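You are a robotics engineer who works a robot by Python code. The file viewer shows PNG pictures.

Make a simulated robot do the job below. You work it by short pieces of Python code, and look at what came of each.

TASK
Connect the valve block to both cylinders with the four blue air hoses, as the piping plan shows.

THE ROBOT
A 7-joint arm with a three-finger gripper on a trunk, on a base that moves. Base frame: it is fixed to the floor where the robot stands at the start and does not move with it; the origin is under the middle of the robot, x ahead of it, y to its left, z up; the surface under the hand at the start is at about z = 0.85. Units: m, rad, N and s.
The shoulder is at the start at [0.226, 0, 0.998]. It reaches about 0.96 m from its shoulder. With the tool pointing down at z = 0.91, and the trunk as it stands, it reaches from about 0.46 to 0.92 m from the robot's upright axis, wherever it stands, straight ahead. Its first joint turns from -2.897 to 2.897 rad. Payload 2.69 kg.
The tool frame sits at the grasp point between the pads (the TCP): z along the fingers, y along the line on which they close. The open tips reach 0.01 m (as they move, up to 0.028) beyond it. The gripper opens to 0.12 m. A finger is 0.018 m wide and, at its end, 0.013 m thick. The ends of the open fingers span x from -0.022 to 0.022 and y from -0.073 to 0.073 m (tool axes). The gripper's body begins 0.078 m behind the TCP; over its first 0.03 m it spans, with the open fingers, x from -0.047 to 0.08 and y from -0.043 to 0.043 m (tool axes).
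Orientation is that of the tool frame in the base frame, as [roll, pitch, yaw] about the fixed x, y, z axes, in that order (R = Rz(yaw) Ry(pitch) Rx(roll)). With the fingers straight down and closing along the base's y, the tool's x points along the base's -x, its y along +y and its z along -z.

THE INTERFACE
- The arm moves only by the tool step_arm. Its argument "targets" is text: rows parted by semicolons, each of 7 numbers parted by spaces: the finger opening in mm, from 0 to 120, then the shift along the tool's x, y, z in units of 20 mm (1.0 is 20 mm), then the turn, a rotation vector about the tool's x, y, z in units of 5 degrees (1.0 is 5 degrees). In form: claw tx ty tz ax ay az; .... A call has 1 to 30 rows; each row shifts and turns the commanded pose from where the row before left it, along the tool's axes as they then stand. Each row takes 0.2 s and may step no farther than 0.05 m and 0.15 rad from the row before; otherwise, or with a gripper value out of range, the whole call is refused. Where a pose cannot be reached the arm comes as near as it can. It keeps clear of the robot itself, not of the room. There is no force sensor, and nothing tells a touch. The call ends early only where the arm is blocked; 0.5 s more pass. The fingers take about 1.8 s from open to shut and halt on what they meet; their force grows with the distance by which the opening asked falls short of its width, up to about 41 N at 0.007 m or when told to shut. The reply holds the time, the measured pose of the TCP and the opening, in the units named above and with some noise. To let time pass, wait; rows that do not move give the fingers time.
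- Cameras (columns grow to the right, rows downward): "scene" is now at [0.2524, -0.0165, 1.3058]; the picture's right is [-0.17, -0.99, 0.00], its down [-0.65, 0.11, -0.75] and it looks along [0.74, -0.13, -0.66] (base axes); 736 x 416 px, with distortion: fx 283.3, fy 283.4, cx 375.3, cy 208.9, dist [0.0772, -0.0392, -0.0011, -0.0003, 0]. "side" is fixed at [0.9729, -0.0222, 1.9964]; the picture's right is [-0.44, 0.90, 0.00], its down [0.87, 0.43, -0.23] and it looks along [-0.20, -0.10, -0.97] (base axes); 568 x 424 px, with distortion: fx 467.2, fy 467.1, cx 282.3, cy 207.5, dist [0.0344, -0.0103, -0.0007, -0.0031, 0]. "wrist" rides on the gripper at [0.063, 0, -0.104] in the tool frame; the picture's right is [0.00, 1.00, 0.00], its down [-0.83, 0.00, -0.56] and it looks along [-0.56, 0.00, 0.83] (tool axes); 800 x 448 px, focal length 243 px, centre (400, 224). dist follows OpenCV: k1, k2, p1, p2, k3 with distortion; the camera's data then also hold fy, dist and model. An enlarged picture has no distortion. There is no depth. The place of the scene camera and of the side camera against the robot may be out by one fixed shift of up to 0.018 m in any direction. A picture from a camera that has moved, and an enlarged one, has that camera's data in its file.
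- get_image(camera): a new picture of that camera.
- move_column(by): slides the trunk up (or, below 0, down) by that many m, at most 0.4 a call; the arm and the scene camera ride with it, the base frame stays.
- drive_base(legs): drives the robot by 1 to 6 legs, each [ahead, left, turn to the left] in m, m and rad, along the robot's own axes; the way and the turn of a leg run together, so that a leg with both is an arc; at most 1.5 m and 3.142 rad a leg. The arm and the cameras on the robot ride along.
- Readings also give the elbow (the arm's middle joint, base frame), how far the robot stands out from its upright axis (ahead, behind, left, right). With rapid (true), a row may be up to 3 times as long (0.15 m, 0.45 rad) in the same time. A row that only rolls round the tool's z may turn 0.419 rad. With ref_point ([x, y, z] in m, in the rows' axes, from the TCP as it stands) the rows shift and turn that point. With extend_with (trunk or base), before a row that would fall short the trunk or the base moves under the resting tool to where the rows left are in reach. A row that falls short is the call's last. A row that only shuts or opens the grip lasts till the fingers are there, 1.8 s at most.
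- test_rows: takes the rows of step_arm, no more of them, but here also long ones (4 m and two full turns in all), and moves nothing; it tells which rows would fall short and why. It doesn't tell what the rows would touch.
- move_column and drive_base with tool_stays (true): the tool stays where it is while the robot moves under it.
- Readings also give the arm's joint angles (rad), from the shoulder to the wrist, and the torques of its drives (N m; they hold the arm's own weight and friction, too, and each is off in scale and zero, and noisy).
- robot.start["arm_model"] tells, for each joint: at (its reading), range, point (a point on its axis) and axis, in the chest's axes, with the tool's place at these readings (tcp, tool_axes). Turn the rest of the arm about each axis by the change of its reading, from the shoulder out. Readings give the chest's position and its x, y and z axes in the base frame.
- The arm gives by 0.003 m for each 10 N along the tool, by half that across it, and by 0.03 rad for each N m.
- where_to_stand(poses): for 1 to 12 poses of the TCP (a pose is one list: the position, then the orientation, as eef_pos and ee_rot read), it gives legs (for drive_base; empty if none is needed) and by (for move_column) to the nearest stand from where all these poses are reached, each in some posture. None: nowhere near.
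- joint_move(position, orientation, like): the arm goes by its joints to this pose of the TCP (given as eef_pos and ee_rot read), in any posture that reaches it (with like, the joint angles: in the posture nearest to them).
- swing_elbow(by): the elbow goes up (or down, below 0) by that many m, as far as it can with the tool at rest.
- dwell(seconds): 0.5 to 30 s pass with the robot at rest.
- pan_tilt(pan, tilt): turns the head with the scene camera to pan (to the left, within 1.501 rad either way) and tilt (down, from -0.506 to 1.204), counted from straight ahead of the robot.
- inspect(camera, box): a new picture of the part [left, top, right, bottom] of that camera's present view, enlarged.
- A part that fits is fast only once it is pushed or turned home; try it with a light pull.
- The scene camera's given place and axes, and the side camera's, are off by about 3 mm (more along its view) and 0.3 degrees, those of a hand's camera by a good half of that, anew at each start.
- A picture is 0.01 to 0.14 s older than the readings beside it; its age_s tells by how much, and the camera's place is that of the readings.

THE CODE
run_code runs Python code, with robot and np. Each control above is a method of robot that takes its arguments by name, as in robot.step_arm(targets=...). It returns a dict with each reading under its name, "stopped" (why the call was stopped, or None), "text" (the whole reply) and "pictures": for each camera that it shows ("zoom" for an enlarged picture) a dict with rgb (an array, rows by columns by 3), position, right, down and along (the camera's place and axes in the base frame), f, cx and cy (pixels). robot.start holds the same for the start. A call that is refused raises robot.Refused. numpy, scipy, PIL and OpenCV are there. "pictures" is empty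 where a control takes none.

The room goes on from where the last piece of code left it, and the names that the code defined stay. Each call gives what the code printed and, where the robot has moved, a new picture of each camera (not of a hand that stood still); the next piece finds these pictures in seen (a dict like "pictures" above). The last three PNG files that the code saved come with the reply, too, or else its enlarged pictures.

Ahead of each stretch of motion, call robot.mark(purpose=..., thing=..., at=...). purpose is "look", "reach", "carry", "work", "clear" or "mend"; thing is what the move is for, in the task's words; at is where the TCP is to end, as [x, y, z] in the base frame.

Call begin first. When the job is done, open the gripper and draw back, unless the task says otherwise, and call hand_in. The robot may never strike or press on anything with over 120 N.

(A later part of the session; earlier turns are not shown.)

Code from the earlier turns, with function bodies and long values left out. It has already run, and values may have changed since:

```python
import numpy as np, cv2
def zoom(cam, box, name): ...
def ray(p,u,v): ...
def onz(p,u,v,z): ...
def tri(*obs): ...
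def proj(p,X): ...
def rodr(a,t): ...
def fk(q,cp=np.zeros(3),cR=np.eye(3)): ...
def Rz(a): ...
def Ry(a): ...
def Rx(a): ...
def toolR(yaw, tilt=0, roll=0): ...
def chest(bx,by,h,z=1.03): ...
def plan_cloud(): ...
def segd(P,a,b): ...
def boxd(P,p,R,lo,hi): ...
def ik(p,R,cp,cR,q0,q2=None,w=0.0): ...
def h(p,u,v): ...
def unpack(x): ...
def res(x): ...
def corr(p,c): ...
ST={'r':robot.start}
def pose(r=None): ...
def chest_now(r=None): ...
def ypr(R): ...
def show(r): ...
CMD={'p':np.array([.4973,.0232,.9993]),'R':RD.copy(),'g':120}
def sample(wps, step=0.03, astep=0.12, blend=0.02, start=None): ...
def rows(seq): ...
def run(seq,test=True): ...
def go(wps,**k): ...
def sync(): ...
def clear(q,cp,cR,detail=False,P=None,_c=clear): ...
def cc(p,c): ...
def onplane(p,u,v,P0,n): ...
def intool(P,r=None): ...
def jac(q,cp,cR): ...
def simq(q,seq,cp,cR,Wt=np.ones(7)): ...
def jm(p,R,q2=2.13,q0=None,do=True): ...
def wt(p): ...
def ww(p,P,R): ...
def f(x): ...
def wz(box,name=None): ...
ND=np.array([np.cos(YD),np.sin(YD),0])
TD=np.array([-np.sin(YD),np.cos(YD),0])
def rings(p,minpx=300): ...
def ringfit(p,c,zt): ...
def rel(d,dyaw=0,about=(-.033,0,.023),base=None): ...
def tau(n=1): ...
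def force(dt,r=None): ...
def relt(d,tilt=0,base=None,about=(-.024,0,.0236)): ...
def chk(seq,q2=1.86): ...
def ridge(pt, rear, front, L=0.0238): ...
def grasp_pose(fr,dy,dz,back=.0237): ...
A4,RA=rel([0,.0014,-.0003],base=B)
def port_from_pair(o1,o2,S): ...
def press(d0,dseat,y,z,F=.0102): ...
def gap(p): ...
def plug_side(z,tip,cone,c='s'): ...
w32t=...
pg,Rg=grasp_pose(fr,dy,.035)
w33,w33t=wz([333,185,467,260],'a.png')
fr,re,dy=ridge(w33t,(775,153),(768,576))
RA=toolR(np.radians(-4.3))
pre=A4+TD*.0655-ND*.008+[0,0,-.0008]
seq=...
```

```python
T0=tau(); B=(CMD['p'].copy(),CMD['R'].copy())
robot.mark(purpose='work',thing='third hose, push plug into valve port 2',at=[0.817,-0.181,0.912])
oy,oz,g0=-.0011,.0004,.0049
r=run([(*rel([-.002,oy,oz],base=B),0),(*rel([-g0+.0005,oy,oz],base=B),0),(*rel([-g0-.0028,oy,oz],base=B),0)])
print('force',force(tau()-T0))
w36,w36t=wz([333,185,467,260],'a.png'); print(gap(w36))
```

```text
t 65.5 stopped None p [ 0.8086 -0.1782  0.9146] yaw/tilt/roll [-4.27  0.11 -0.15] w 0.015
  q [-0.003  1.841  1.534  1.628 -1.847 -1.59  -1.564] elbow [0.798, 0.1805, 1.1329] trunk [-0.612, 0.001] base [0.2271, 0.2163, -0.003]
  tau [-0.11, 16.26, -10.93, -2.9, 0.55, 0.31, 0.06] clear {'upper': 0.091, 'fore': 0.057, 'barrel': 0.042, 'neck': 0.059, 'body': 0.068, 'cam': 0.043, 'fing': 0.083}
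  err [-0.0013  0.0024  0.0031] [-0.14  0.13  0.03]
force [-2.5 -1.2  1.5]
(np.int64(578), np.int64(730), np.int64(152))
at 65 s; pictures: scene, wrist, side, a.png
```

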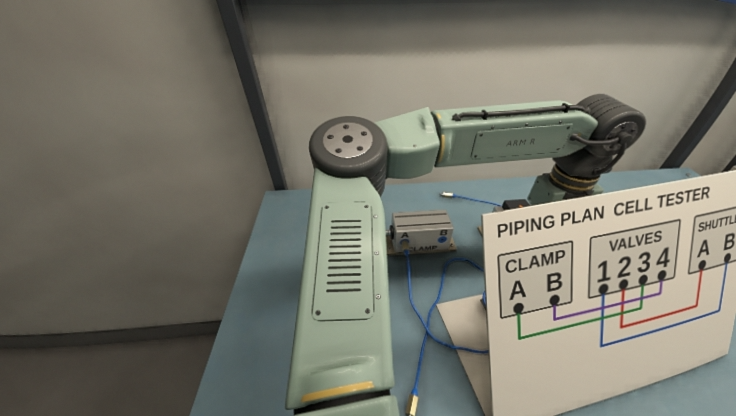

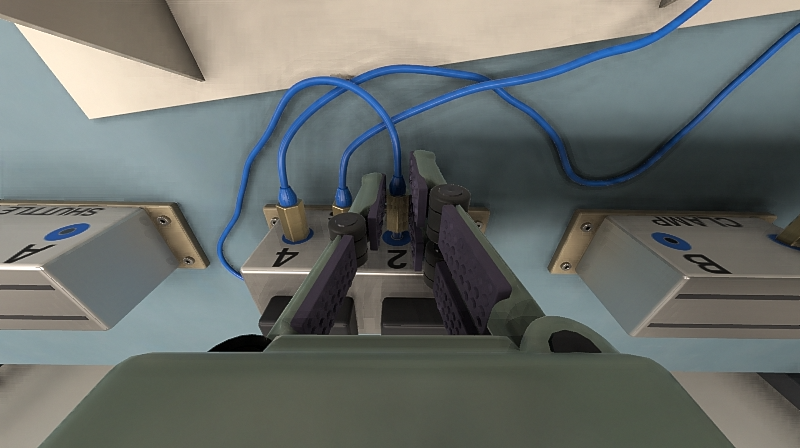

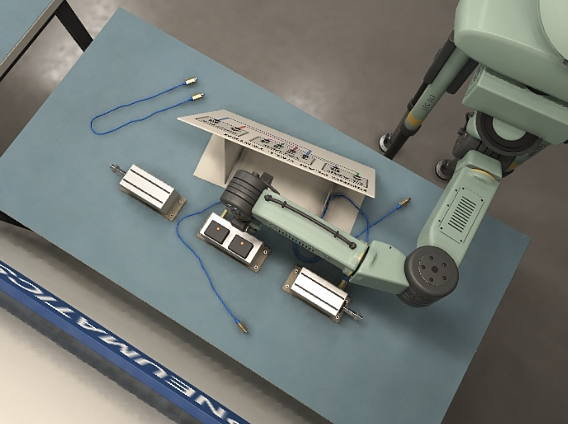

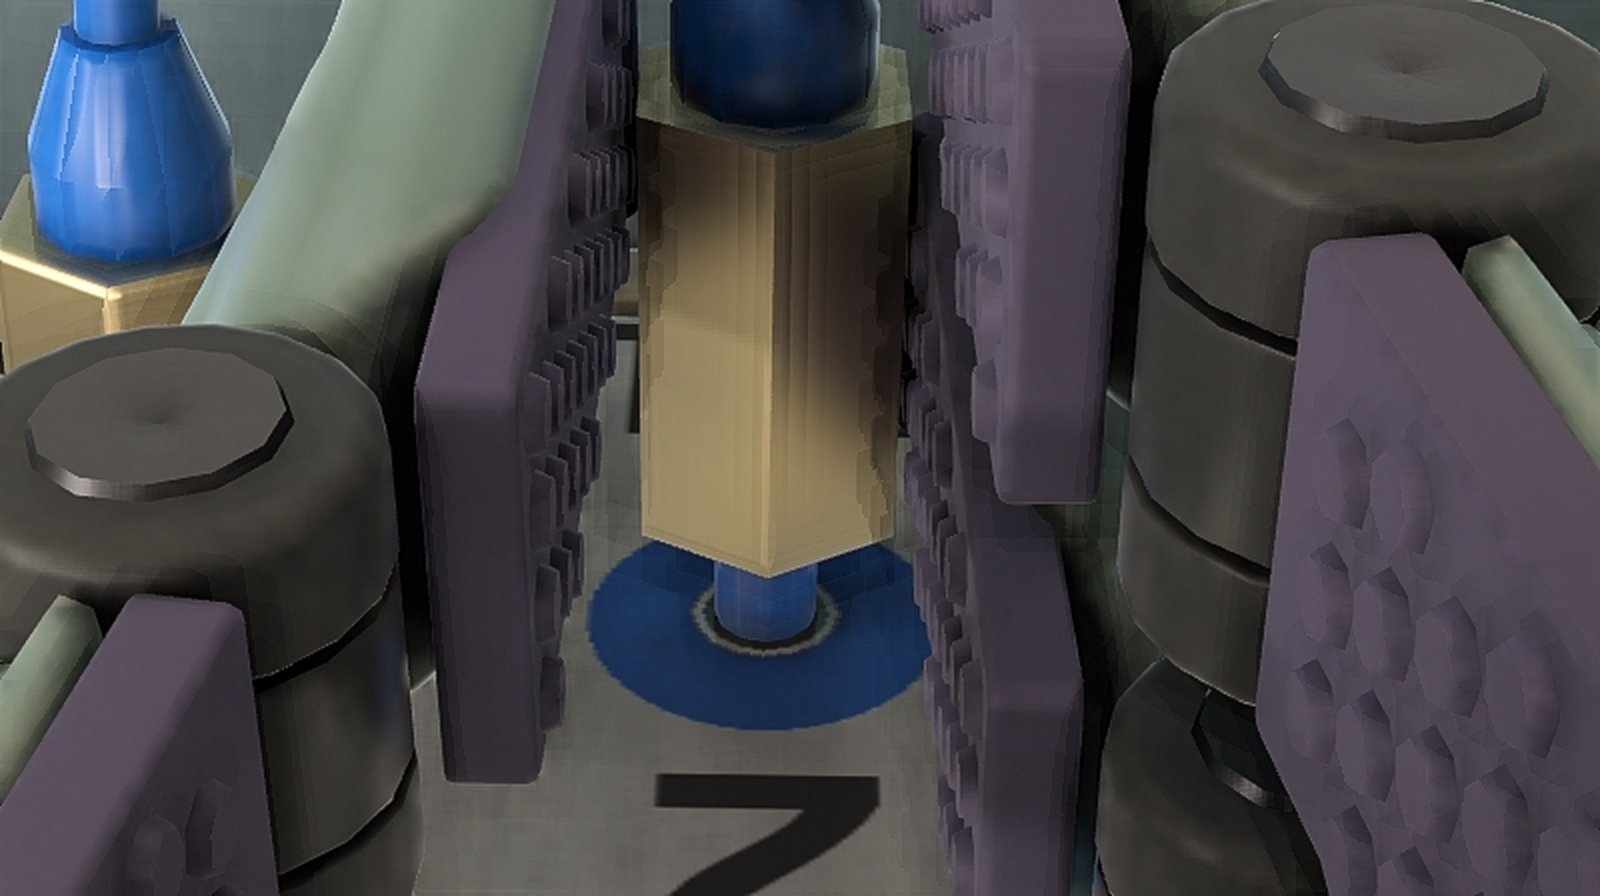

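```python
def seat(d0,gpx,oy,oz,F=.0105):
    ds=d0+(gpx-27)/16200-.0006
    r=press(d0,ds,oy,oz,F); f=force(tau()-T0); w,_=wz([333,185,467,260],'a.png'); g=gap(w); print('pressed',f,g)
    return ds,f,g
def pull(ds,oy,oz):
    r=run([(*relt([-ds-.003,oy+.0003,oz],-.4,base=B),0),(*relt([-ds+.0022,oy,oz],.1,base=B),0)])
    f=force(tau()-T0); w,_=wz([333,185,467,260],'b.png'); g=gap(w); print('pulled',f,g); return f,g
ds,f,g=seat(.0077,152,oy,oz)
if g[2]<=30: pull(ds,oy,oz)
```

```text
t 66.7 stopped None p [ 0.8162 -0.1792  0.9129] yaw/tilt/roll [-4.5   0.17  0.26] w 0.015
  q [ 0.005  1.848  1.552  1.595 -1.852 -1.588 -1.532] elbow [0.7997, 0.1778, 1.1348] trunk [-0.612, 0.001] base [0.2269, 0.2164, -0.003]
  tau [-5.68, 19.39, -9.94, -9.98, 5.66, 1.55, 0.17] clear {'upper': 0.089, 'fore': 0.063, 'barrel': 0.049, 'neck': 0.067, 'body': 0.074, 'cam': 0.049, 'fing': 0.087}
  err [-0.0109  0.0019  0.0019] [ 0.36  1.25 -0.2 ]
pressed [-22.6  -5.2   1.3] (np.int64(576), np.int64(602), np.int64(26))
t 67.5 stopped None p [ 0.8161 -0.179   0.9129] yaw/tilt/roll [-4.45 -0.06 -0.26] w 0.015
  q [-0.003  1.845  1.541  1.611 -1.845 -1.585 -1.543] elbow [0.7999, 0.1841, 1.1328] trunk [-0.612, 0.001] base [0.2274, 0.2162, -0.003]
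  tau [0.29, 16.46, -11.18, -0.99, -0.4, -0.07, -0.05] clear {'upper': 0.092, 'fore': 0.063, 'barrel': 0.048, 'neck': 0.066, 'body': 0.073, 'cam': 0.049, 'fing': 0.088}
  err [0.0013 0.002  0.0014] [-0.27 -0.14 -0.15]
pulled [1.4 0.5 0.5] (np.int64(576), np.int64(604), np.int64(28))
at 67 s; pictures: scene, wrist, side, a.png, b.png
```

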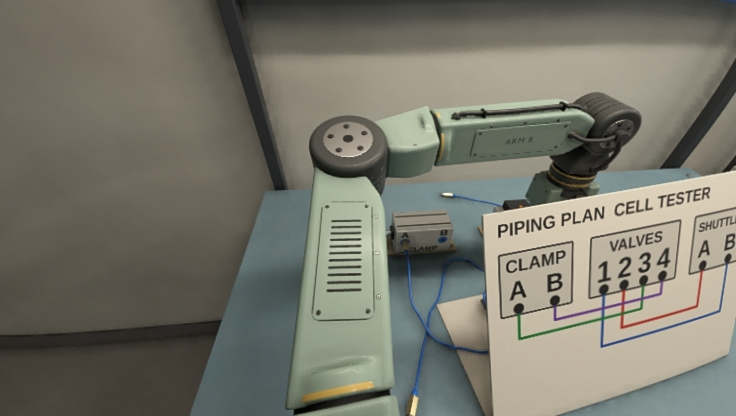

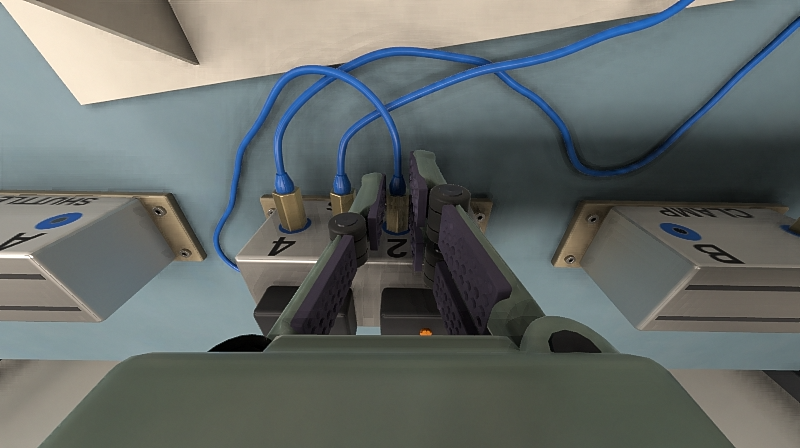

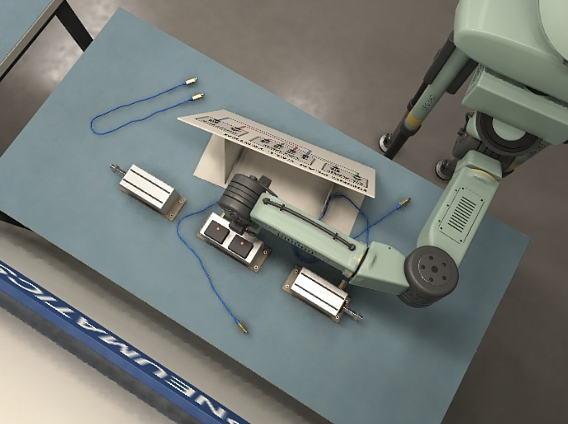

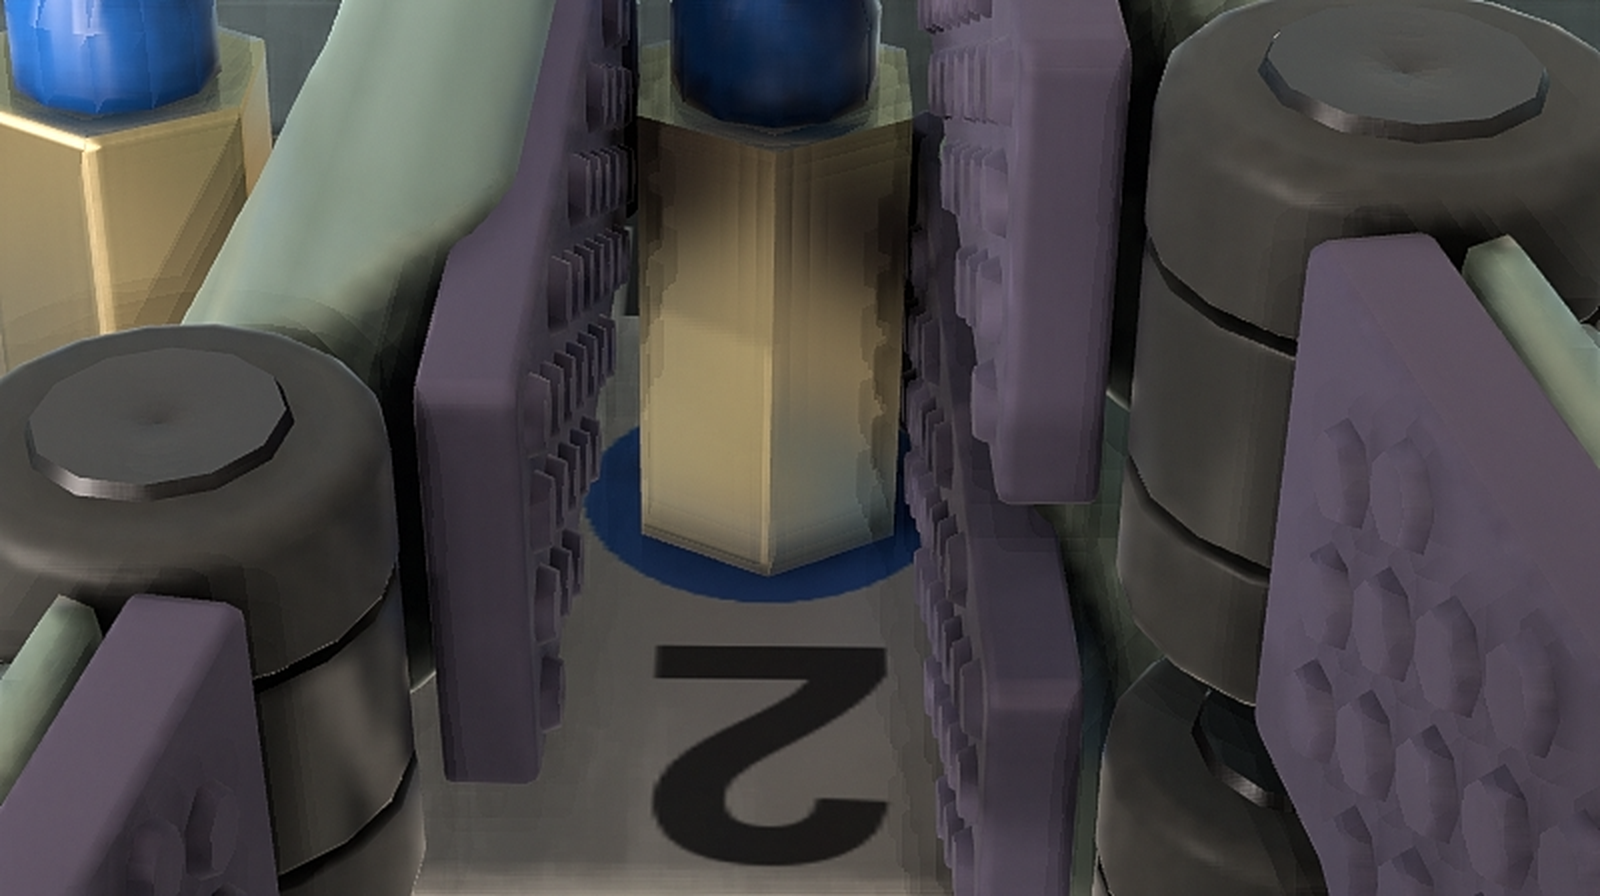

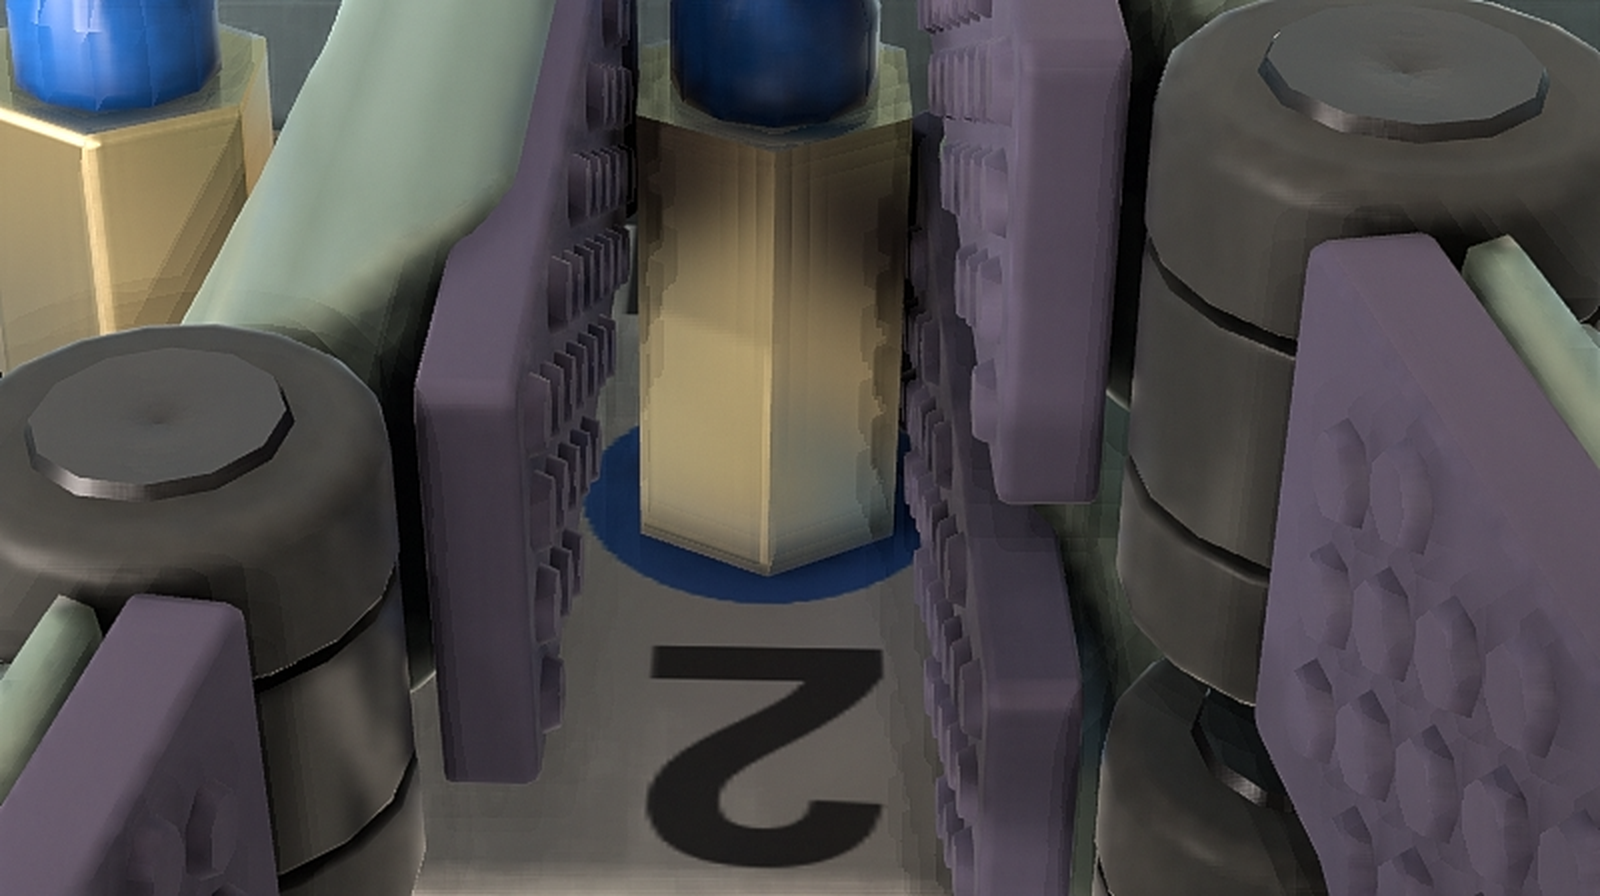

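```python
r=run([(*relt([-ds+.0036,oy,oz],.15,base=B),0)])
f=force(tau()-T0); w,_=wz([333,185,467,260]); g=gap(w); print('pulled',f,g)
def letgo(ds,oy,oz,w=21,up=(0,.02,.02),Rend=None):
    pn,Rn=relt([-ds-.001,oy,oz],-.1,base=B); pu,Ru=relt([-ds+.003,oy+.0005,-.02],0,base=B)
    seq=[(pn,Rn,0),(pn,Rn,w)]+sample([(pu,Ru,w),(pu+np.array(up),Ru if Rend is None else Rend,30)],start=(pn,Rn,w),step=.025)
    seq=[(p,R,g if p[2]>pn[2]+.018 or g==0 else w) for p,R,g in seq]
    return seq
if g[2]<=32:
    robot.mark(purpose='clear',thing='third hose, plug in valve port 2',at=[0.82,-0.15,0.96])
    r=run(letgo(ds,oy,oz,up=(.008,.03,.033),Rend=toolR(np.radians(3))))
    z17=zoom('side',[220,300,280,345],'a.png')
    w37,w37t=wz([0,160,200,260],'b.png'); print(rings(w37,100))
sA=np.array([.824,-.394,.888]); sB=np.array([.817,-.474,.888])
def at_port(P,roll,gapx=.009,yaw=-4.5):
    R=toolR(np.radians(yaw),0,np.radians(roll)); return P-R@np.array([-.034-gapx,0,.0233]),R
for st in [(0.10,-0.65,.3),(0.11,-0.75,.3),(0.12,-0.85,.2),(0.14,-0.95,.1)]:
    cp,cR=chest(*st,z=1.035); out=[]
    for n,(p,R) in dict(A0=at_port(sA,0),A10=at_port(sA,10),A20=at_port(sA,20),A30=at_port(sA,30),B0=at_port(sB,0),B10=at_port(sB,10),B20=at_port(sB,20),h1b=(np.array([.578,-.477,.879]),toolR(np.radians(135))),h1a=(np.array([.547,-.513,.879]),toolR(np.radians(135)))).items():
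        q,e=ik(p,R,cp,cR,np.array([-1.1,1.8,1.4,1.6,-1.8,-1.6,-.5 if n[0]!='h' else -2.8]),q2=1.82)
        out.append('%s %.3f%s q1 %.2f q7 %.2f|'%(n,clear(q,cp,cR),'' if e<1e-3 else ' X',q[0],q[6]))
    print(st,' '.join(out))
print(at_port(sA,20))
```

```text
t 67.9 stopped None p [ 0.816  -0.1791  0.9127] yaw/tilt/roll [-4.22 -0.29 -0.21] w 0.015
  q [-0.002  1.847  1.541  1.613 -1.841 -1.585 -1.548] elbow [0.7992, 0.1828, 1.1337] trunk [-0.612, 0.001] base [0.2272, 0.2163, -0.003]
  tau [2.01, 15.87, -11.87, 0.43, -1.63, 0.16, -0.06] clear {'upper': 0.092, 'fore': 0.062, 'barrel': 0.047, 'neck': 0.065, 'body': 0.073, 'cam': 0.048, 'fing': 0.088}
  err [0.0025 0.0018 0.0011] [-0.24 -0.42  0.08]
pulled [ 5.9 -0.3  0.3] (np.int64(576), np.int64(604), np.int64(28))
t 69.8 stopped None p [ 0.8227 -0.1476  0.9669] yaw/tilt/roll [ 3.07 -0.29 -0.21] w 0.0298
  q [-0.084  1.929  1.47   1.621 -1.93  -1.646 -1.628] elbow [0.7904, 0.2076, 1.1632] trunk [-0.612, 0.001] base [0.2271, 0.2163, -0.003]
  tau [0.05, 16.39, -10.47, -3.08, 0.08, 0.0, -0.05] clear {'upper': 0.111, 'fore': 0.077, 'barrel': 0.084, 'neck': 0.073, 'body': 0.065, 'cam': 0.031, 'fing': 0.105}
  err [0.0007 0.0029 0.002 ] [-0.19 -0.3   0.07]
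[]
(0.1, -0.65, 0.3) A0 -0.021 q1 -1.00 q7 -0.40| A10 -0.015 q1 -0.95 q7 -0.50| A20 0.004 q1 -0.90 q7 -0.60| A30 0.020 q1 -0.83 q7 -0.69| B0 0.005 q1 -0.91 q7 -0.61| B10 0.026 q1 -0.84 q7 -0.71| B20 0.039 q1 -0.76 q7 -0.80| h1b 0.037 X q1 -1.47 q7 -3.00| h1a 0.062 X q1 -1.52 q7 -3.00|
(0.11, -0.75, 0.3) A0 -0.021 q1 -1.10 q7 -0.14| A10 -0.001 q1 -1.08 q7 -0.26| A20 0.027 q1 -1.06 q7 -0.36| A30 0.049 q1 -1.02 q7 -0.46| B0 0.025 q1 -1.06 q7 -0.36| B10 0.054 q1 -1.02 q7 -0.47| B20 0.074 q1 -0.97 q7 -0.57| h1b 0.042 q1 -1.62 q7 -2.83| h1a 0.076 q1 -1.67 q7 -2.92|
(0.12, -0.85, 0.2) A0 -0.012 q1 -1.23 q7 0.19| A10 0.017 q1 -1.26 q7 0.06| A20 0.039 q1 -1.27 q7 -0.06| A30 0.055 q1 -1.27 q7 -0.18| B0 0.046 q1 -1.27 q7 -0.04| B10 0.079 q1 -1.27 q7 -0.16| B20 0.100 q1 -1.26 q7 -0.27| h1b 0.042 q1 -1.84 q7 -2.45| h1a 0.076 q1 -1.94 q7 -2.51|
(0.14, -0.95, 0.1) A0 0.004 q1 -1.23 q7 0.59| A10 0.017 q1 -1.33 q7 0.41| A20 0.039 q1 -1.40 q7 0.26| A30 0.055 q1 -1.44 q7 0.10| B0 0.048 q1 -1.39 q7 0.30| B10 0.079 q1 -1.43 q7 0.17| B20 0.100 q1 -1.46 q7 0.04| h1b 0.042 q1 -1.95 q7 -2.10| h1a 0.076 q1 -2.06 q7 -2.15|
(array([ 0.7805, -0.3986,  0.9099]), array([[-0.9969,  0.0737,  0.0268],
       [ 0.0785,  0.9368,  0.341 ],
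       [ 0.    ,  0.342 , -0.9397]]))
at 70 s; pictures: scene, wrist, side, a.png, b.png
```

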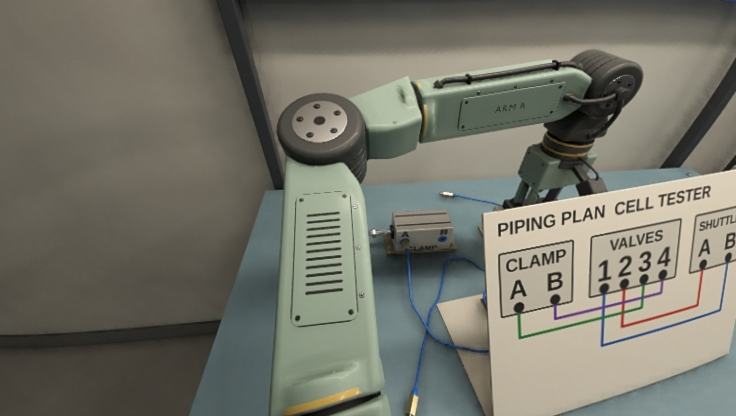

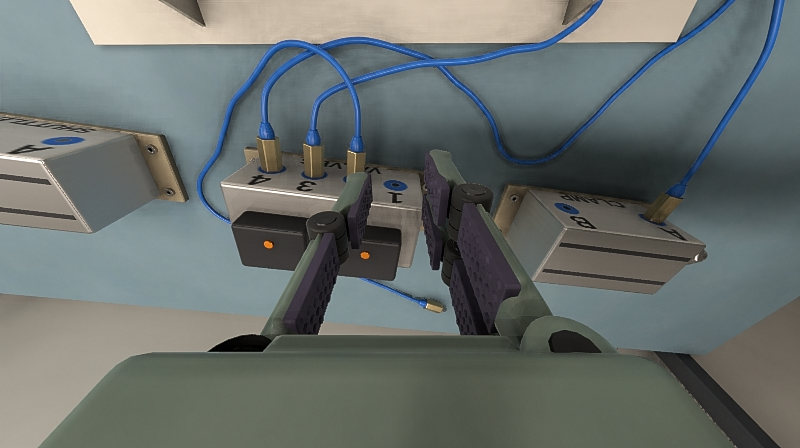

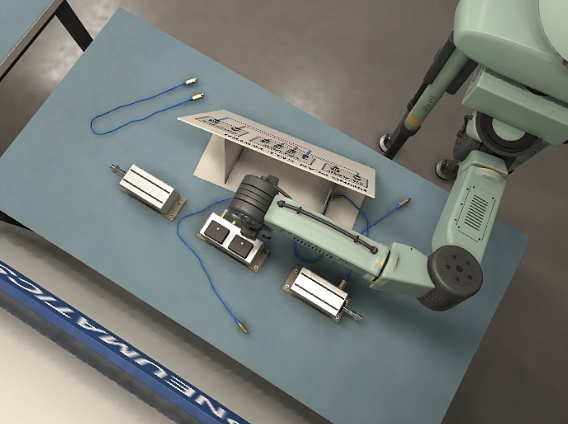

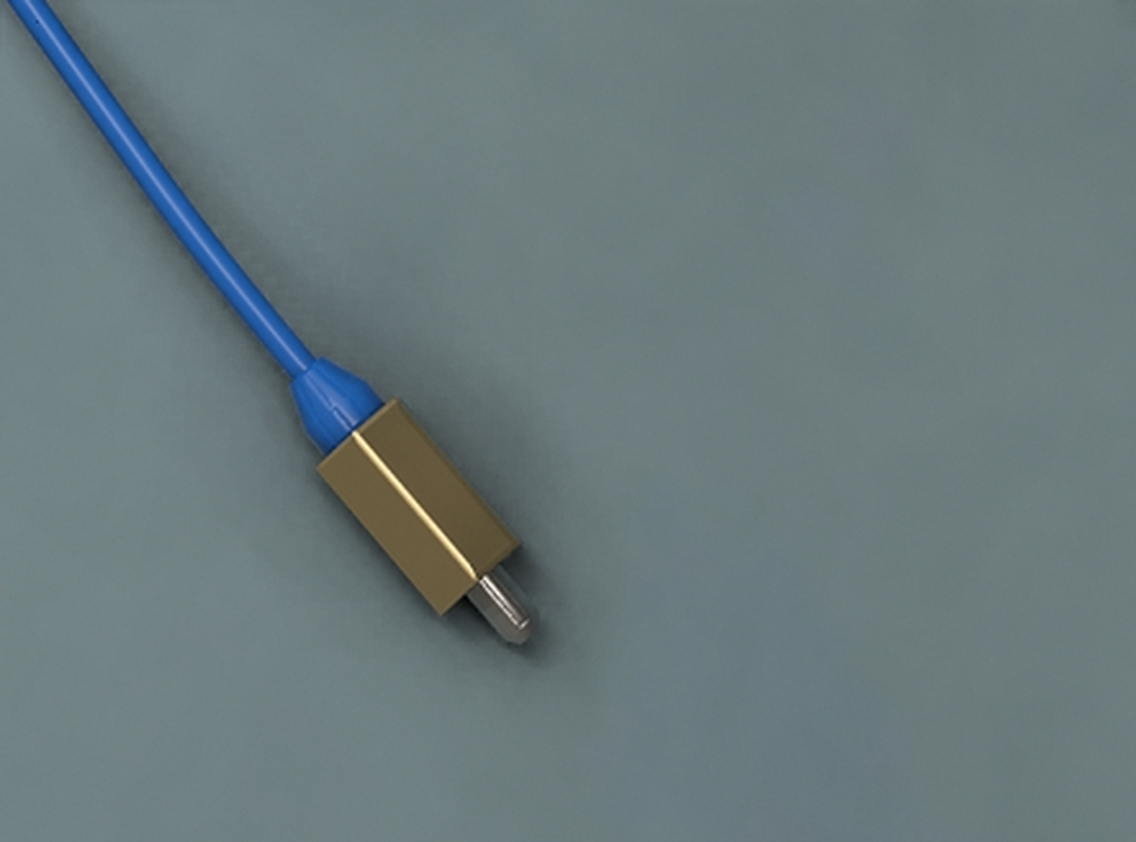

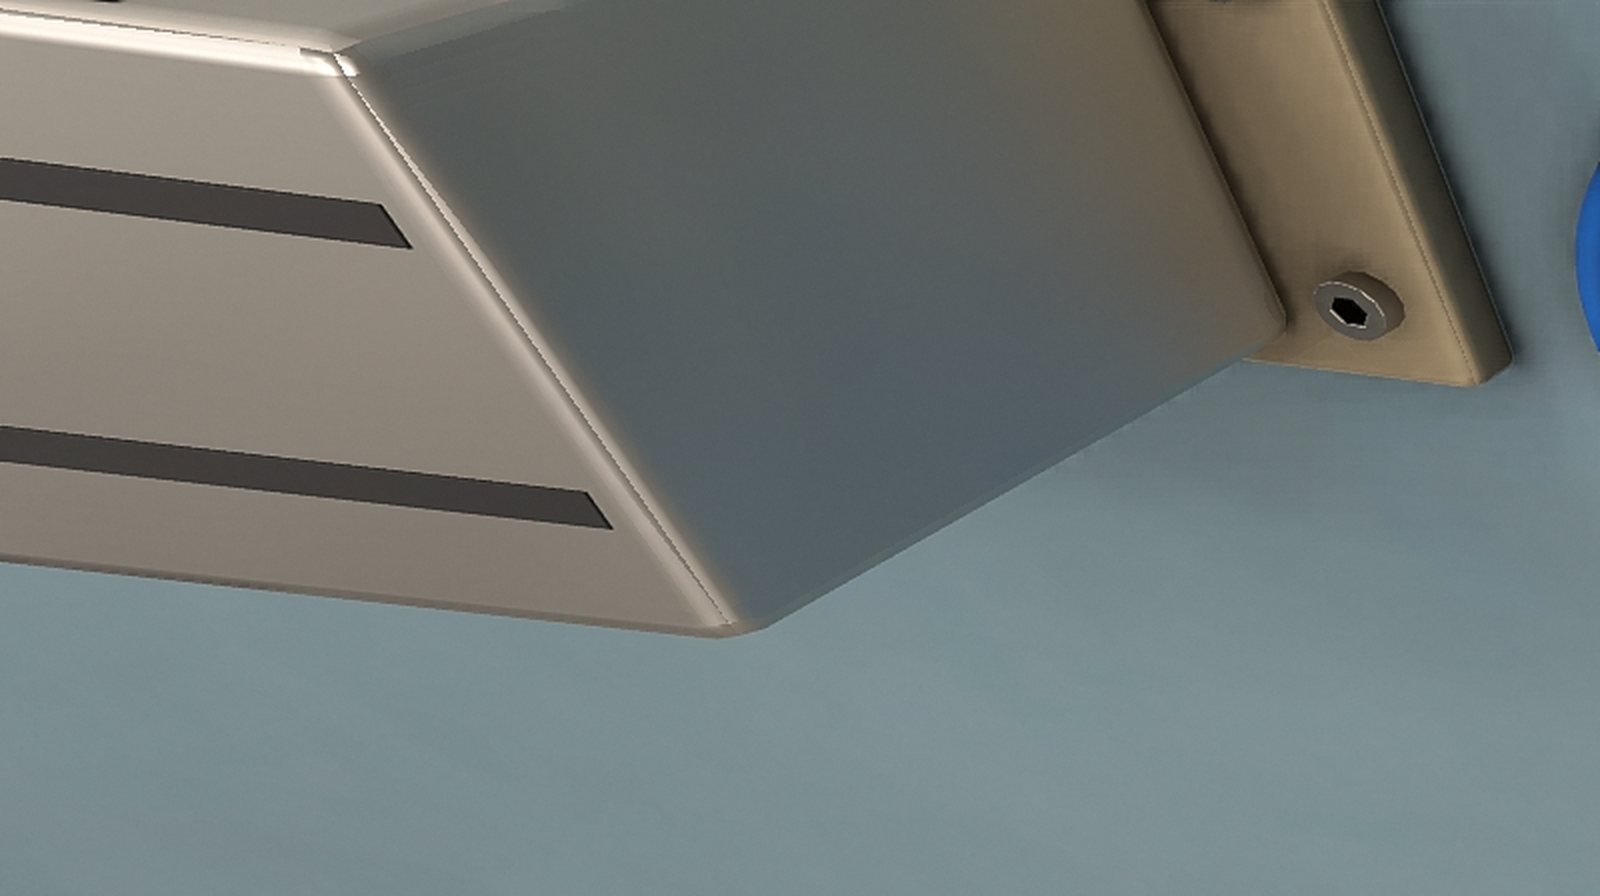

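```python
T,yw=plug_side(z17,(524,639),(306,367))
robot.mark(purpose='reach',thing='third blue air hose, other plug',at=[float(T[0]),float(T[1]),0.879])
seq=sample([([0.86,-0.115,0.985],toolR(np.radians(15)),30),([0.99,-0.10,0.975],toolR(np.radians(52)),30),([T[0]+.001,T[1],0.912],toolR(yw),30)],step=.04)
if chk(seq,1.85)>.015:
    r=run(seq)
    w38,w38t=wz([310,120,490,220],'a.png')
```

```text
len 0.04329284019174884 tcp [ 1.0326 -0.1027  0.857 ] yaw 66.5227695765877
min clear {'upper': 0.083, 'fore': 0.08, 'barrel': 0.094, 'neck': 0.083, 'body': 0.073, 'cam': 0.04, 'fing': 0.108} end q [ 0.03  1.85  1.74  0.94 -1.9  -1.6  -2.12] 0.0
t 72.5 stopped None p [ 1.0352 -0.1028  0.9151] yaw/tilt/roll [66.44  0.   -0.09] w 0.0298
  q [ 0.026  1.824  1.691  0.941 -1.845 -1.623 -2.126] elbow [0.8009, 0.1725, 1.12] trunk [-0.612, 0.001] base [0.2271, 0.2163, -0.003]
  tau [0.32, 21.31, -9.05, -2.07, -0.12, 0.02, 0.0] clear {'upper': 0.084, 'fore': 0.116, 'barrel': 0.268, 'neck': 0.287, 'body': 0.272, 'cam': 0.28, 'fing': 0.26}
  err [ 0.0016 -0.0001  0.0031] [-0.04 -0.08 -0.08]
at 72 s; pictures: scene, wrist, side, a.png
```

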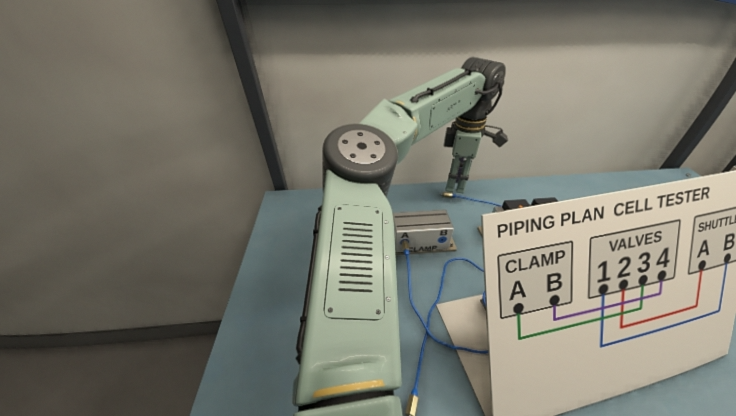

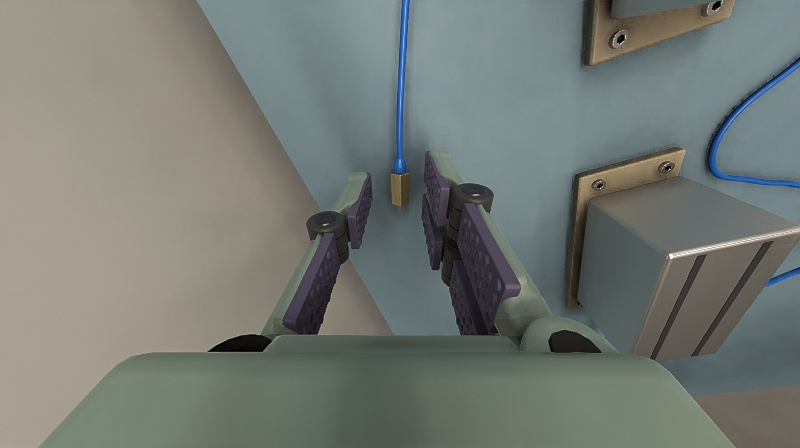

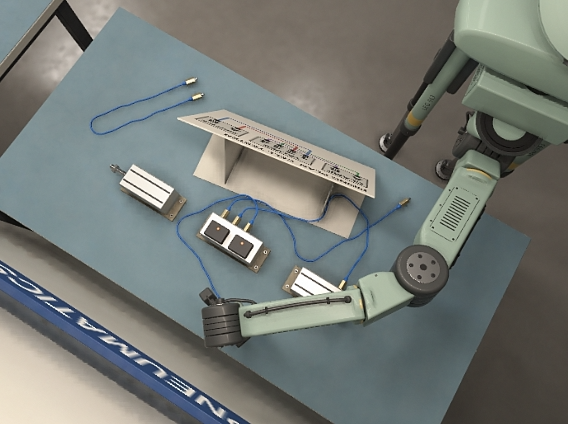

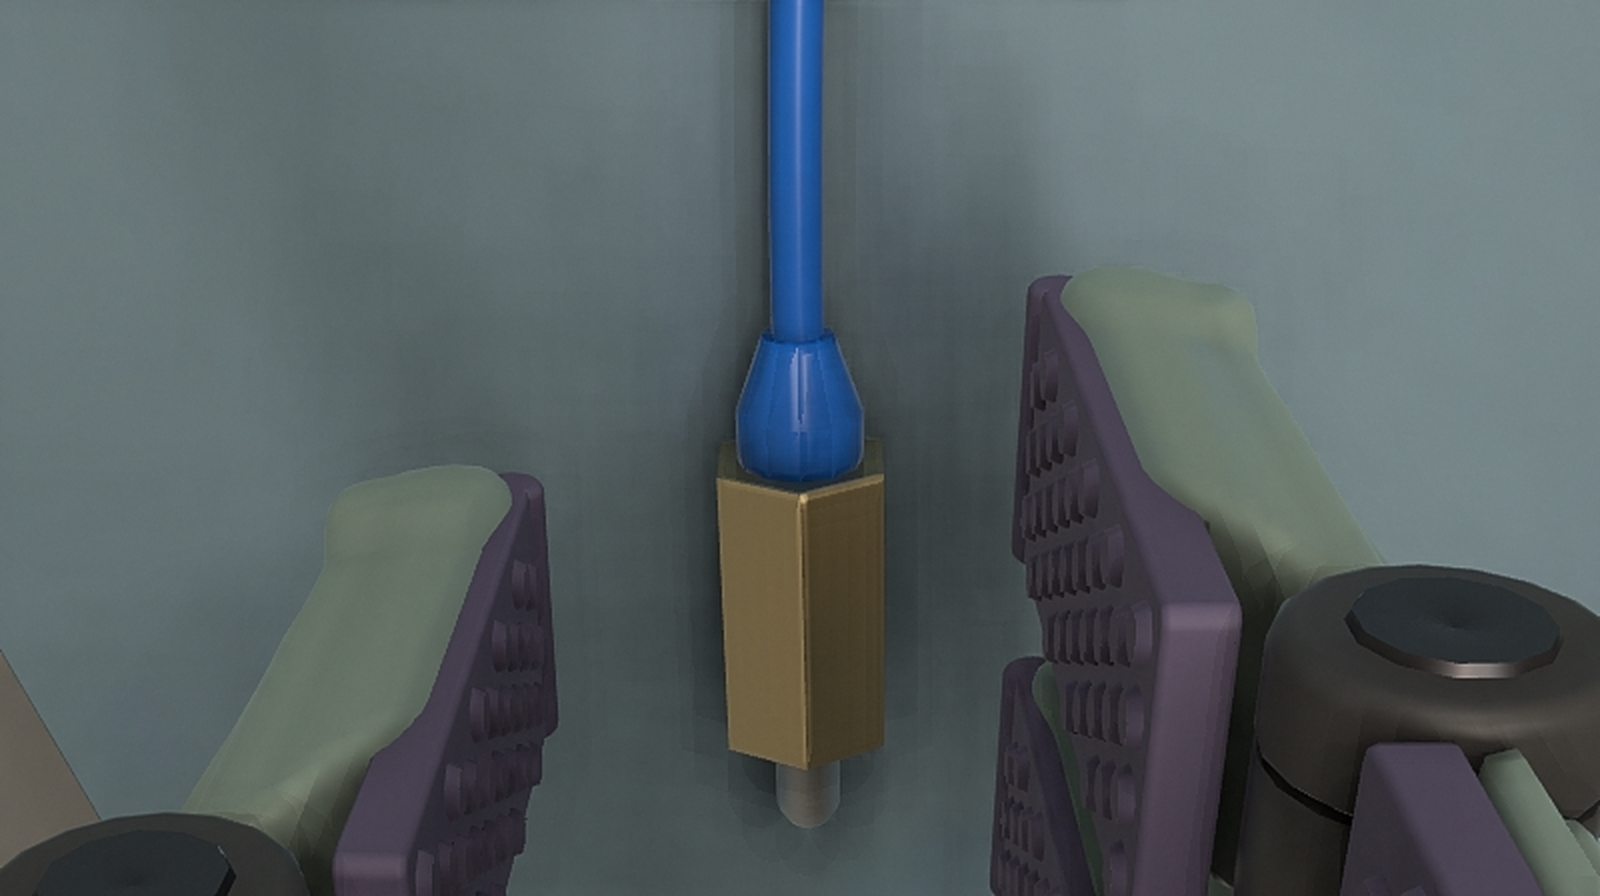

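```python
fr,re,dy=ridge(w38t,(803,494),(808,769)); print(fr,re,dy)
pg,Rg=grasp_pose(fr,dy,.035); print(pg,ypr(Rg))
r=run(sample([(pg,Rg,28)],step=.02)+[(pg,Rg,0)])
w39,w39t=wz([333,185,467,260],'a.png')
def simbase(states,q2,q=None):
    q=np.array(ST['r']['joint angles']) if q is None else q
    for b,p,R in states:
        cp,cR=chest(*b,z=1.035); q,e=ik(np.array(p),R,cp,cR,q,q2=q2); d=clear(q,cp,cR,True); k=min(d,key=d.get)
        print(np.round(b,2),np.round(p,2),q.round(2),'X' if e>1e-3 else '',k,d[k],'elbow',fk(q,cp,cR)[2][3].round(2))
    return q
Rt=toolR(np.radians(40)); p0=np.array([.99,-.12,1.05]); b0=np.array([.227,.216,0])
S=[(b0+[-d,0,0],p0+[-d,0,0],Rt) for d in (0,.05,.1,.15)]+[(b0+[-.16,-d,0],p0+[-.16,-d,0],Rt) for d in (0,.08,.16,.24)]
b1=b0+[-.16,-.24,0]; p1=p0+[-.16,-.24,0]; b2=np.array([.117,-.90,.55])
S+=[(b1+(b2-b1)*t,p1,Rt) for t in np.linspace(.15,1,7)]
simbase(S,1.95)
```

```text
[-0.0249  0.0021  0.0501] [-0.0011  0.0016  0.0501] 1.208673711388491
[ 1.0326 -0.101   0.877 ] [67.7314  0.      0.    ]
t 74.3 stopped None p [ 1.033  -0.0982  0.8798] yaw/tilt/roll [67.53  0.06 -0.09] w 0.015
  q [ 0.     1.792  1.728  1.002 -1.841 -1.56  -2.166] elbow [0.8051, 0.1852, 1.1088] trunk [-0.612, 0.001] base [0.2271, 0.2163, -0.003]
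  tau [-0.22, 21.51, -9.07, -2.02, -0.01, 0.1, -0.08] clear {'upper': 0.092, 'fore': 0.123, 'barrel': 0.264, 'neck': 0.285, 'body': 0.274, 'cam': 0.284, 'fing': 0.255}
  err [0.0004 0.0028 0.0028] [-0.09 -0.06 -0.2 ]
[0.23 0.22 0.  ] [ 0.99 -0.12  1.05] [ 0.08  1.95  1.49  0.9  -1.83 -1.87 -1.73]  upper 0.07 elbow [0.78 0.16 1.17]
[0.18 0.22 0.  ] [ 0.94 -0.12  1.05] [ 0.08  1.95  1.48  0.9  -1.82 -1.87 -1.73]  upper 0.067 elbow [0.73 0.15 1.17]
[0.13 0.22 0.  ] [ 0.89 -0.12  1.05] [ 0.08  1.95  1.48  0.9  -1.82 -1.87 -1.73]  fore 0.053 elbow [0.68 0.15 1.17]
[0.08 0.22 0.  ] [ 0.84 -0.12  1.05] [ 0.08  1.95  1.48  0.9  -1.82 -1.87 -1.73]  fore 0.046 elbow [0.63 0.15 1.17]
[0.07 0.22 0.  ] [ 0.83 -0.12  1.05] [ 0.08  1.95  1.48  0.9  -1.82 -1.87 -1.73]  fore 0.047 elbow [0.62 0.15 1.17]
[0.07 0.14 0.  ] [ 0.83 -0.2   1.05] [ 0.08  1.95  1.48  0.9  -1.82 -1.87 -1.73]  fore 0.035 elbow [0.62 0.07 1.17]
[0.07 0.06 0.  ] [ 0.83 -0.28  1.05] [ 0.08  1.95  1.48  0.9  -1.82 -1.87 -1.73]  upper 0.034 elbow [ 0.62 -0.01  1.17]
[ 0.07 -0.02  0.  ] [ 0.83 -0.36  1.05] [ 0.08  1.95  1.48  0.9  -1.82 -1.87 -1.73]  upper 0.037 elbow [ 0.62 -0.09  1.17]
[ 0.07 -0.16  0.08] [ 0.83 -0.36  1.05] [-0.19  1.95  1.39  1.25 -1.88 -1.85 -1.75]  upper 0.034 elbow [ 0.63 -0.08  1.17]
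[ 0.08 -0.28  0.16] [ 0.83 -0.36  1.05] [-0.39  1.95  1.33  1.42 -1.92 -1.85 -1.66]  cam 0.041 elbow [ 0.61 -0.1   1.18]
[ 0.09 -0.4   0.24] [ 0.83 -0.36  1.05] [-0.56  1.95  1.31  1.49 -1.94 -1.84 -1.5 ]  cam 0.041 elbow [ 0.57 -0.14  1.18]
[ 0.1  -0.53  0.32] [ 0.83 -0.36  1.05] [-0.67  1.95  1.32  1.46 -1.93 -1.84 -1.28]  cam 0.041 elbow [ 0.52 -0.2   1.18]
[ 0.1  -0.65  0.39] [ 0.83 -0.36  1.05] [-0.71  1.95  1.36  1.33 -1.9  -1.85 -1.02]  cam 0.041 elbow [ 0.49 -0.28  1.18]
[ 0.11 -0.78  0.47] [ 0.83 -0.36  1.05] [-0.66  1.95  1.43  1.08 -1.85 -1.86 -0.72]  cam 0.041 elbow [ 0.49 -0.39  1.17]
[ 0.12 -0.9   0.55] [ 0.83 -0.36  1.05] [-0.42  1.95  1.59  0.53 -1.79 -1.88 -0.29]  cam 0.041 elbow [ 0.53 -0.53  1.17]
at 74 s; pictures: scene, wrist, side, a.png
```

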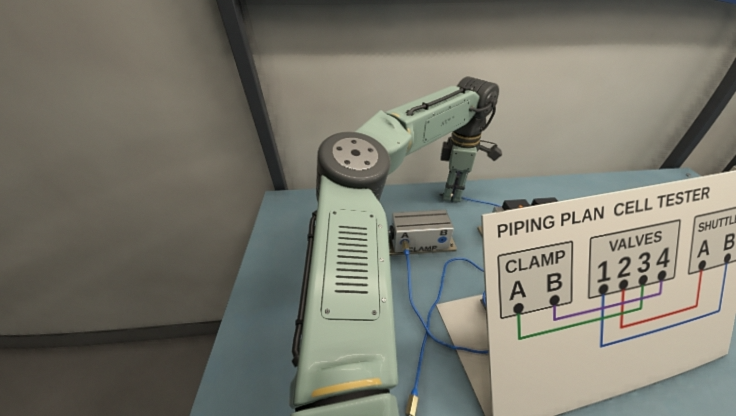

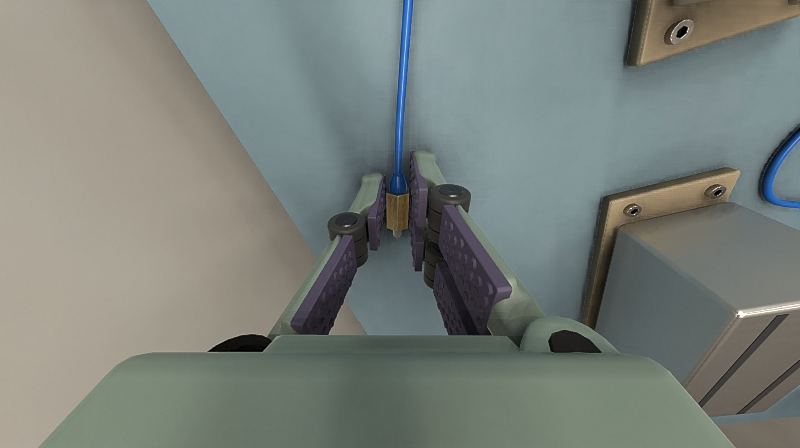

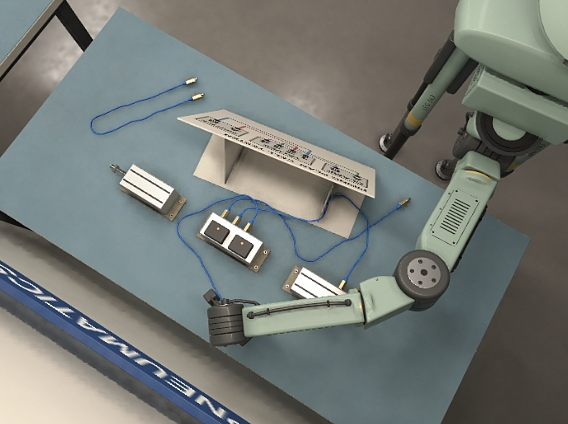

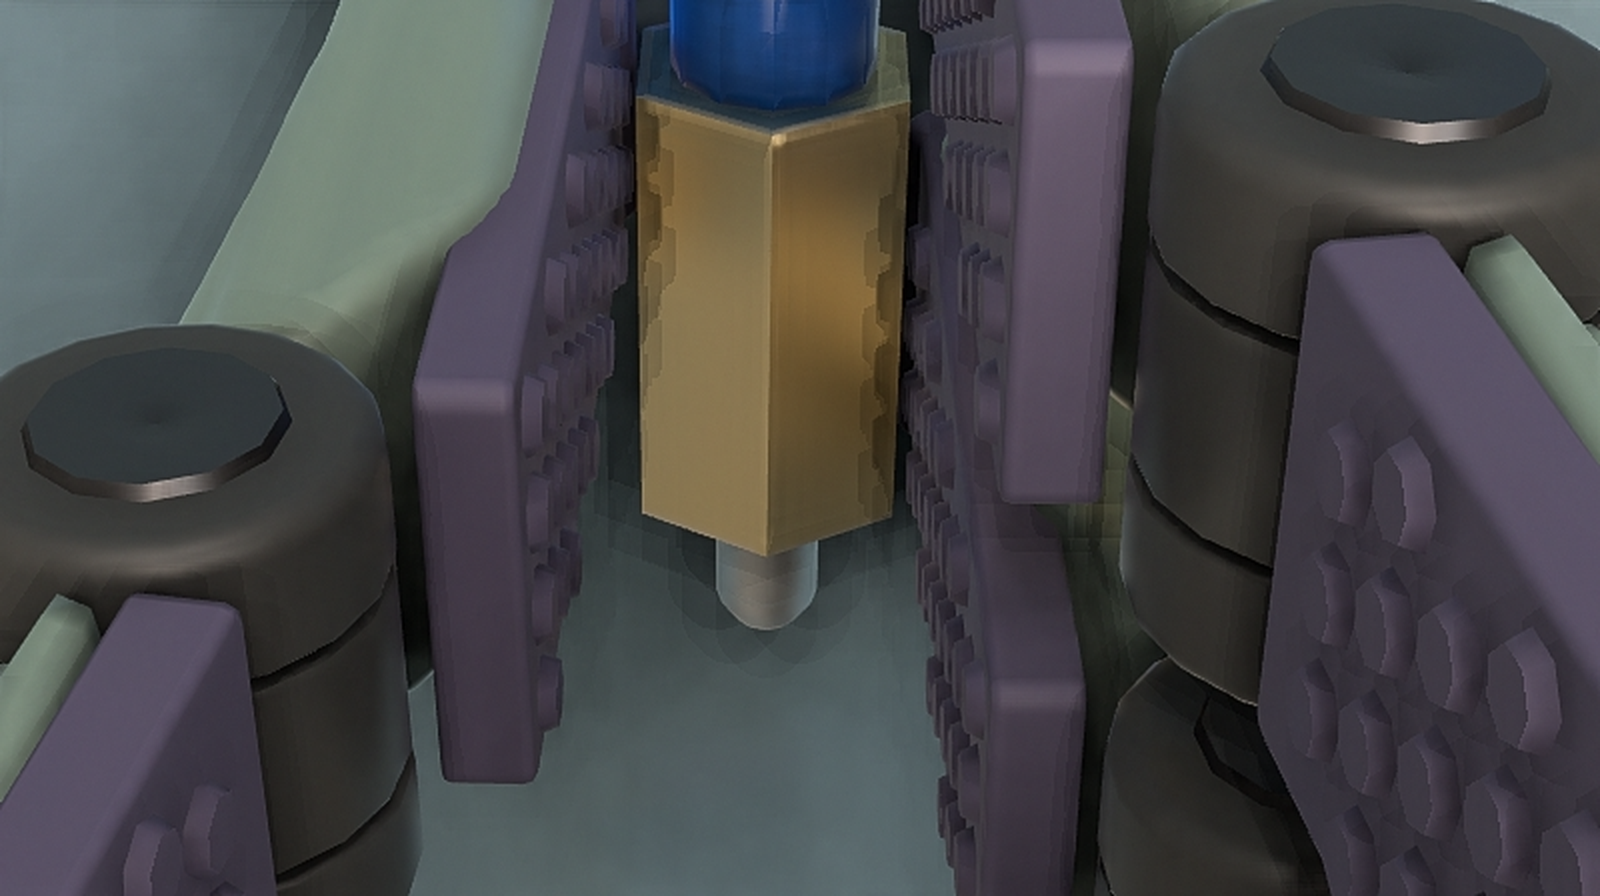

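```python
print(ridge(w39t,(774,133),(767,556)))
robot.mark(purpose='carry',thing='third hose, plug to SHUTTLE port A',at=[0.80,-0.40,0.91])
seq=sample([([1.02,-0.115,0.95],toolR(np.radians(64)),0),([0.98,-0.135,1.055],toolR(np.radians(45)),0)],step=.035)
if chk(seq,1.85)>.015:
    r=run(seq)
    q=np.array(r['joint angles']); cp,cR=chest_now()
    for d in [(0,0),(-.05,-.007),(-.1,-.013),(-.16,-.02),(-.16,-.08),(-.16,-.14),(-.16,-.2),(-.16,-.3)]:
        print(d,clear(q,cp+np.r_[d,0],cR,True))
```

```text
(array([-0.0228, -0.0002,  0.0153]), array([0.001 , 0.0002, 0.0153]), np.float64(-0.9501843581757329))
min clear {'upper': 0.053, 'fore': 0.084, 'barrel': 0.256, 'neck': 0.238, 'body': 0.207, 'cam': 0.197, 'fing': 0.224} end q [ 0.14  1.85  1.26  0.86 -1.59 -1.99 -1.84] 0.0
t 76.3 stopped None p [ 0.979  -0.1344  1.0587] yaw/tilt/roll [44.95 -0.   -0.03] w 0.015
  q [ 0.12   2.009  1.587  0.859 -1.92  -1.84  -1.813] elbow [0.7728, 0.1437, 1.1876] trunk [-0.612, 0.001] base [0.2271, 0.2163, -0.003]
  tau [-0.19, 20.52, -7.85, -2.02, 0.09, 0.11, -0.11] clear {'upper': 0.063, 'fore': 0.094, 'barrel': 0.265, 'neck': 0.237, 'body': 0.206, 'cam': 0.197, 'fing': 0.223}
  err [-0.001   0.0006  0.0037] [-0.02 -0.02 -0.05]
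(0, 0) {'upper': 0.063, 'fore': 0.094, 'barrel': 0.265, 'neck': 0.237, 'body': 0.206, 'cam': 0.197, 'fing': 0.223}
(-0.05, -0.007) {'upper': 0.055, 'fore': 0.065, 'barrel': 0.226, 'neck': 0.189, 'body': 0.156, 'cam': 0.147, 'fing': 0.172}
(-0.1, -0.013) {'upper': 0.054, 'fore': 0.048, 'barrel': 0.191, 'neck': 0.141, 'body': 0.107, 'cam': 0.097, 'fing': 0.122}
(-0.16, -0.02) {'upper': 0.075, 'fore': 0.053, 'barrel': 0.157, 'neck': 0.086, 'body': 0.049, 'cam': 0.041, 'fing': 0.062}
(-0.16, -0.08) {'upper': 0.051, 'fore': 0.052, 'barrel': 0.156, 'neck': 0.083, 'body': 0.046, 'cam': 0.038, 'fing': 0.058}
(-0.16, -0.14) {'upper': 0.051, 'fore': 0.054, 'barrel': 0.154, 'neck': 0.08, 'body': 0.043, 'cam': 0.035, 'fing': 0.055}
(-0.16, -0.2) {'upper': 0.053, 'fore': 0.055, 'barrel': 0.153, 'neck': 0.077, 'body': 0.04, 'cam': 0.032, 'fing': 0.051}
(-0.16, -0.3) {'upper': 0.058, 'fore': 0.058, 'barrel': 0.165, 'neck': 0.088, 'body': 0.069, 'cam': 0.093, 'fing': 0.061}
at 76 s; pictures: scene, wrist, side
```

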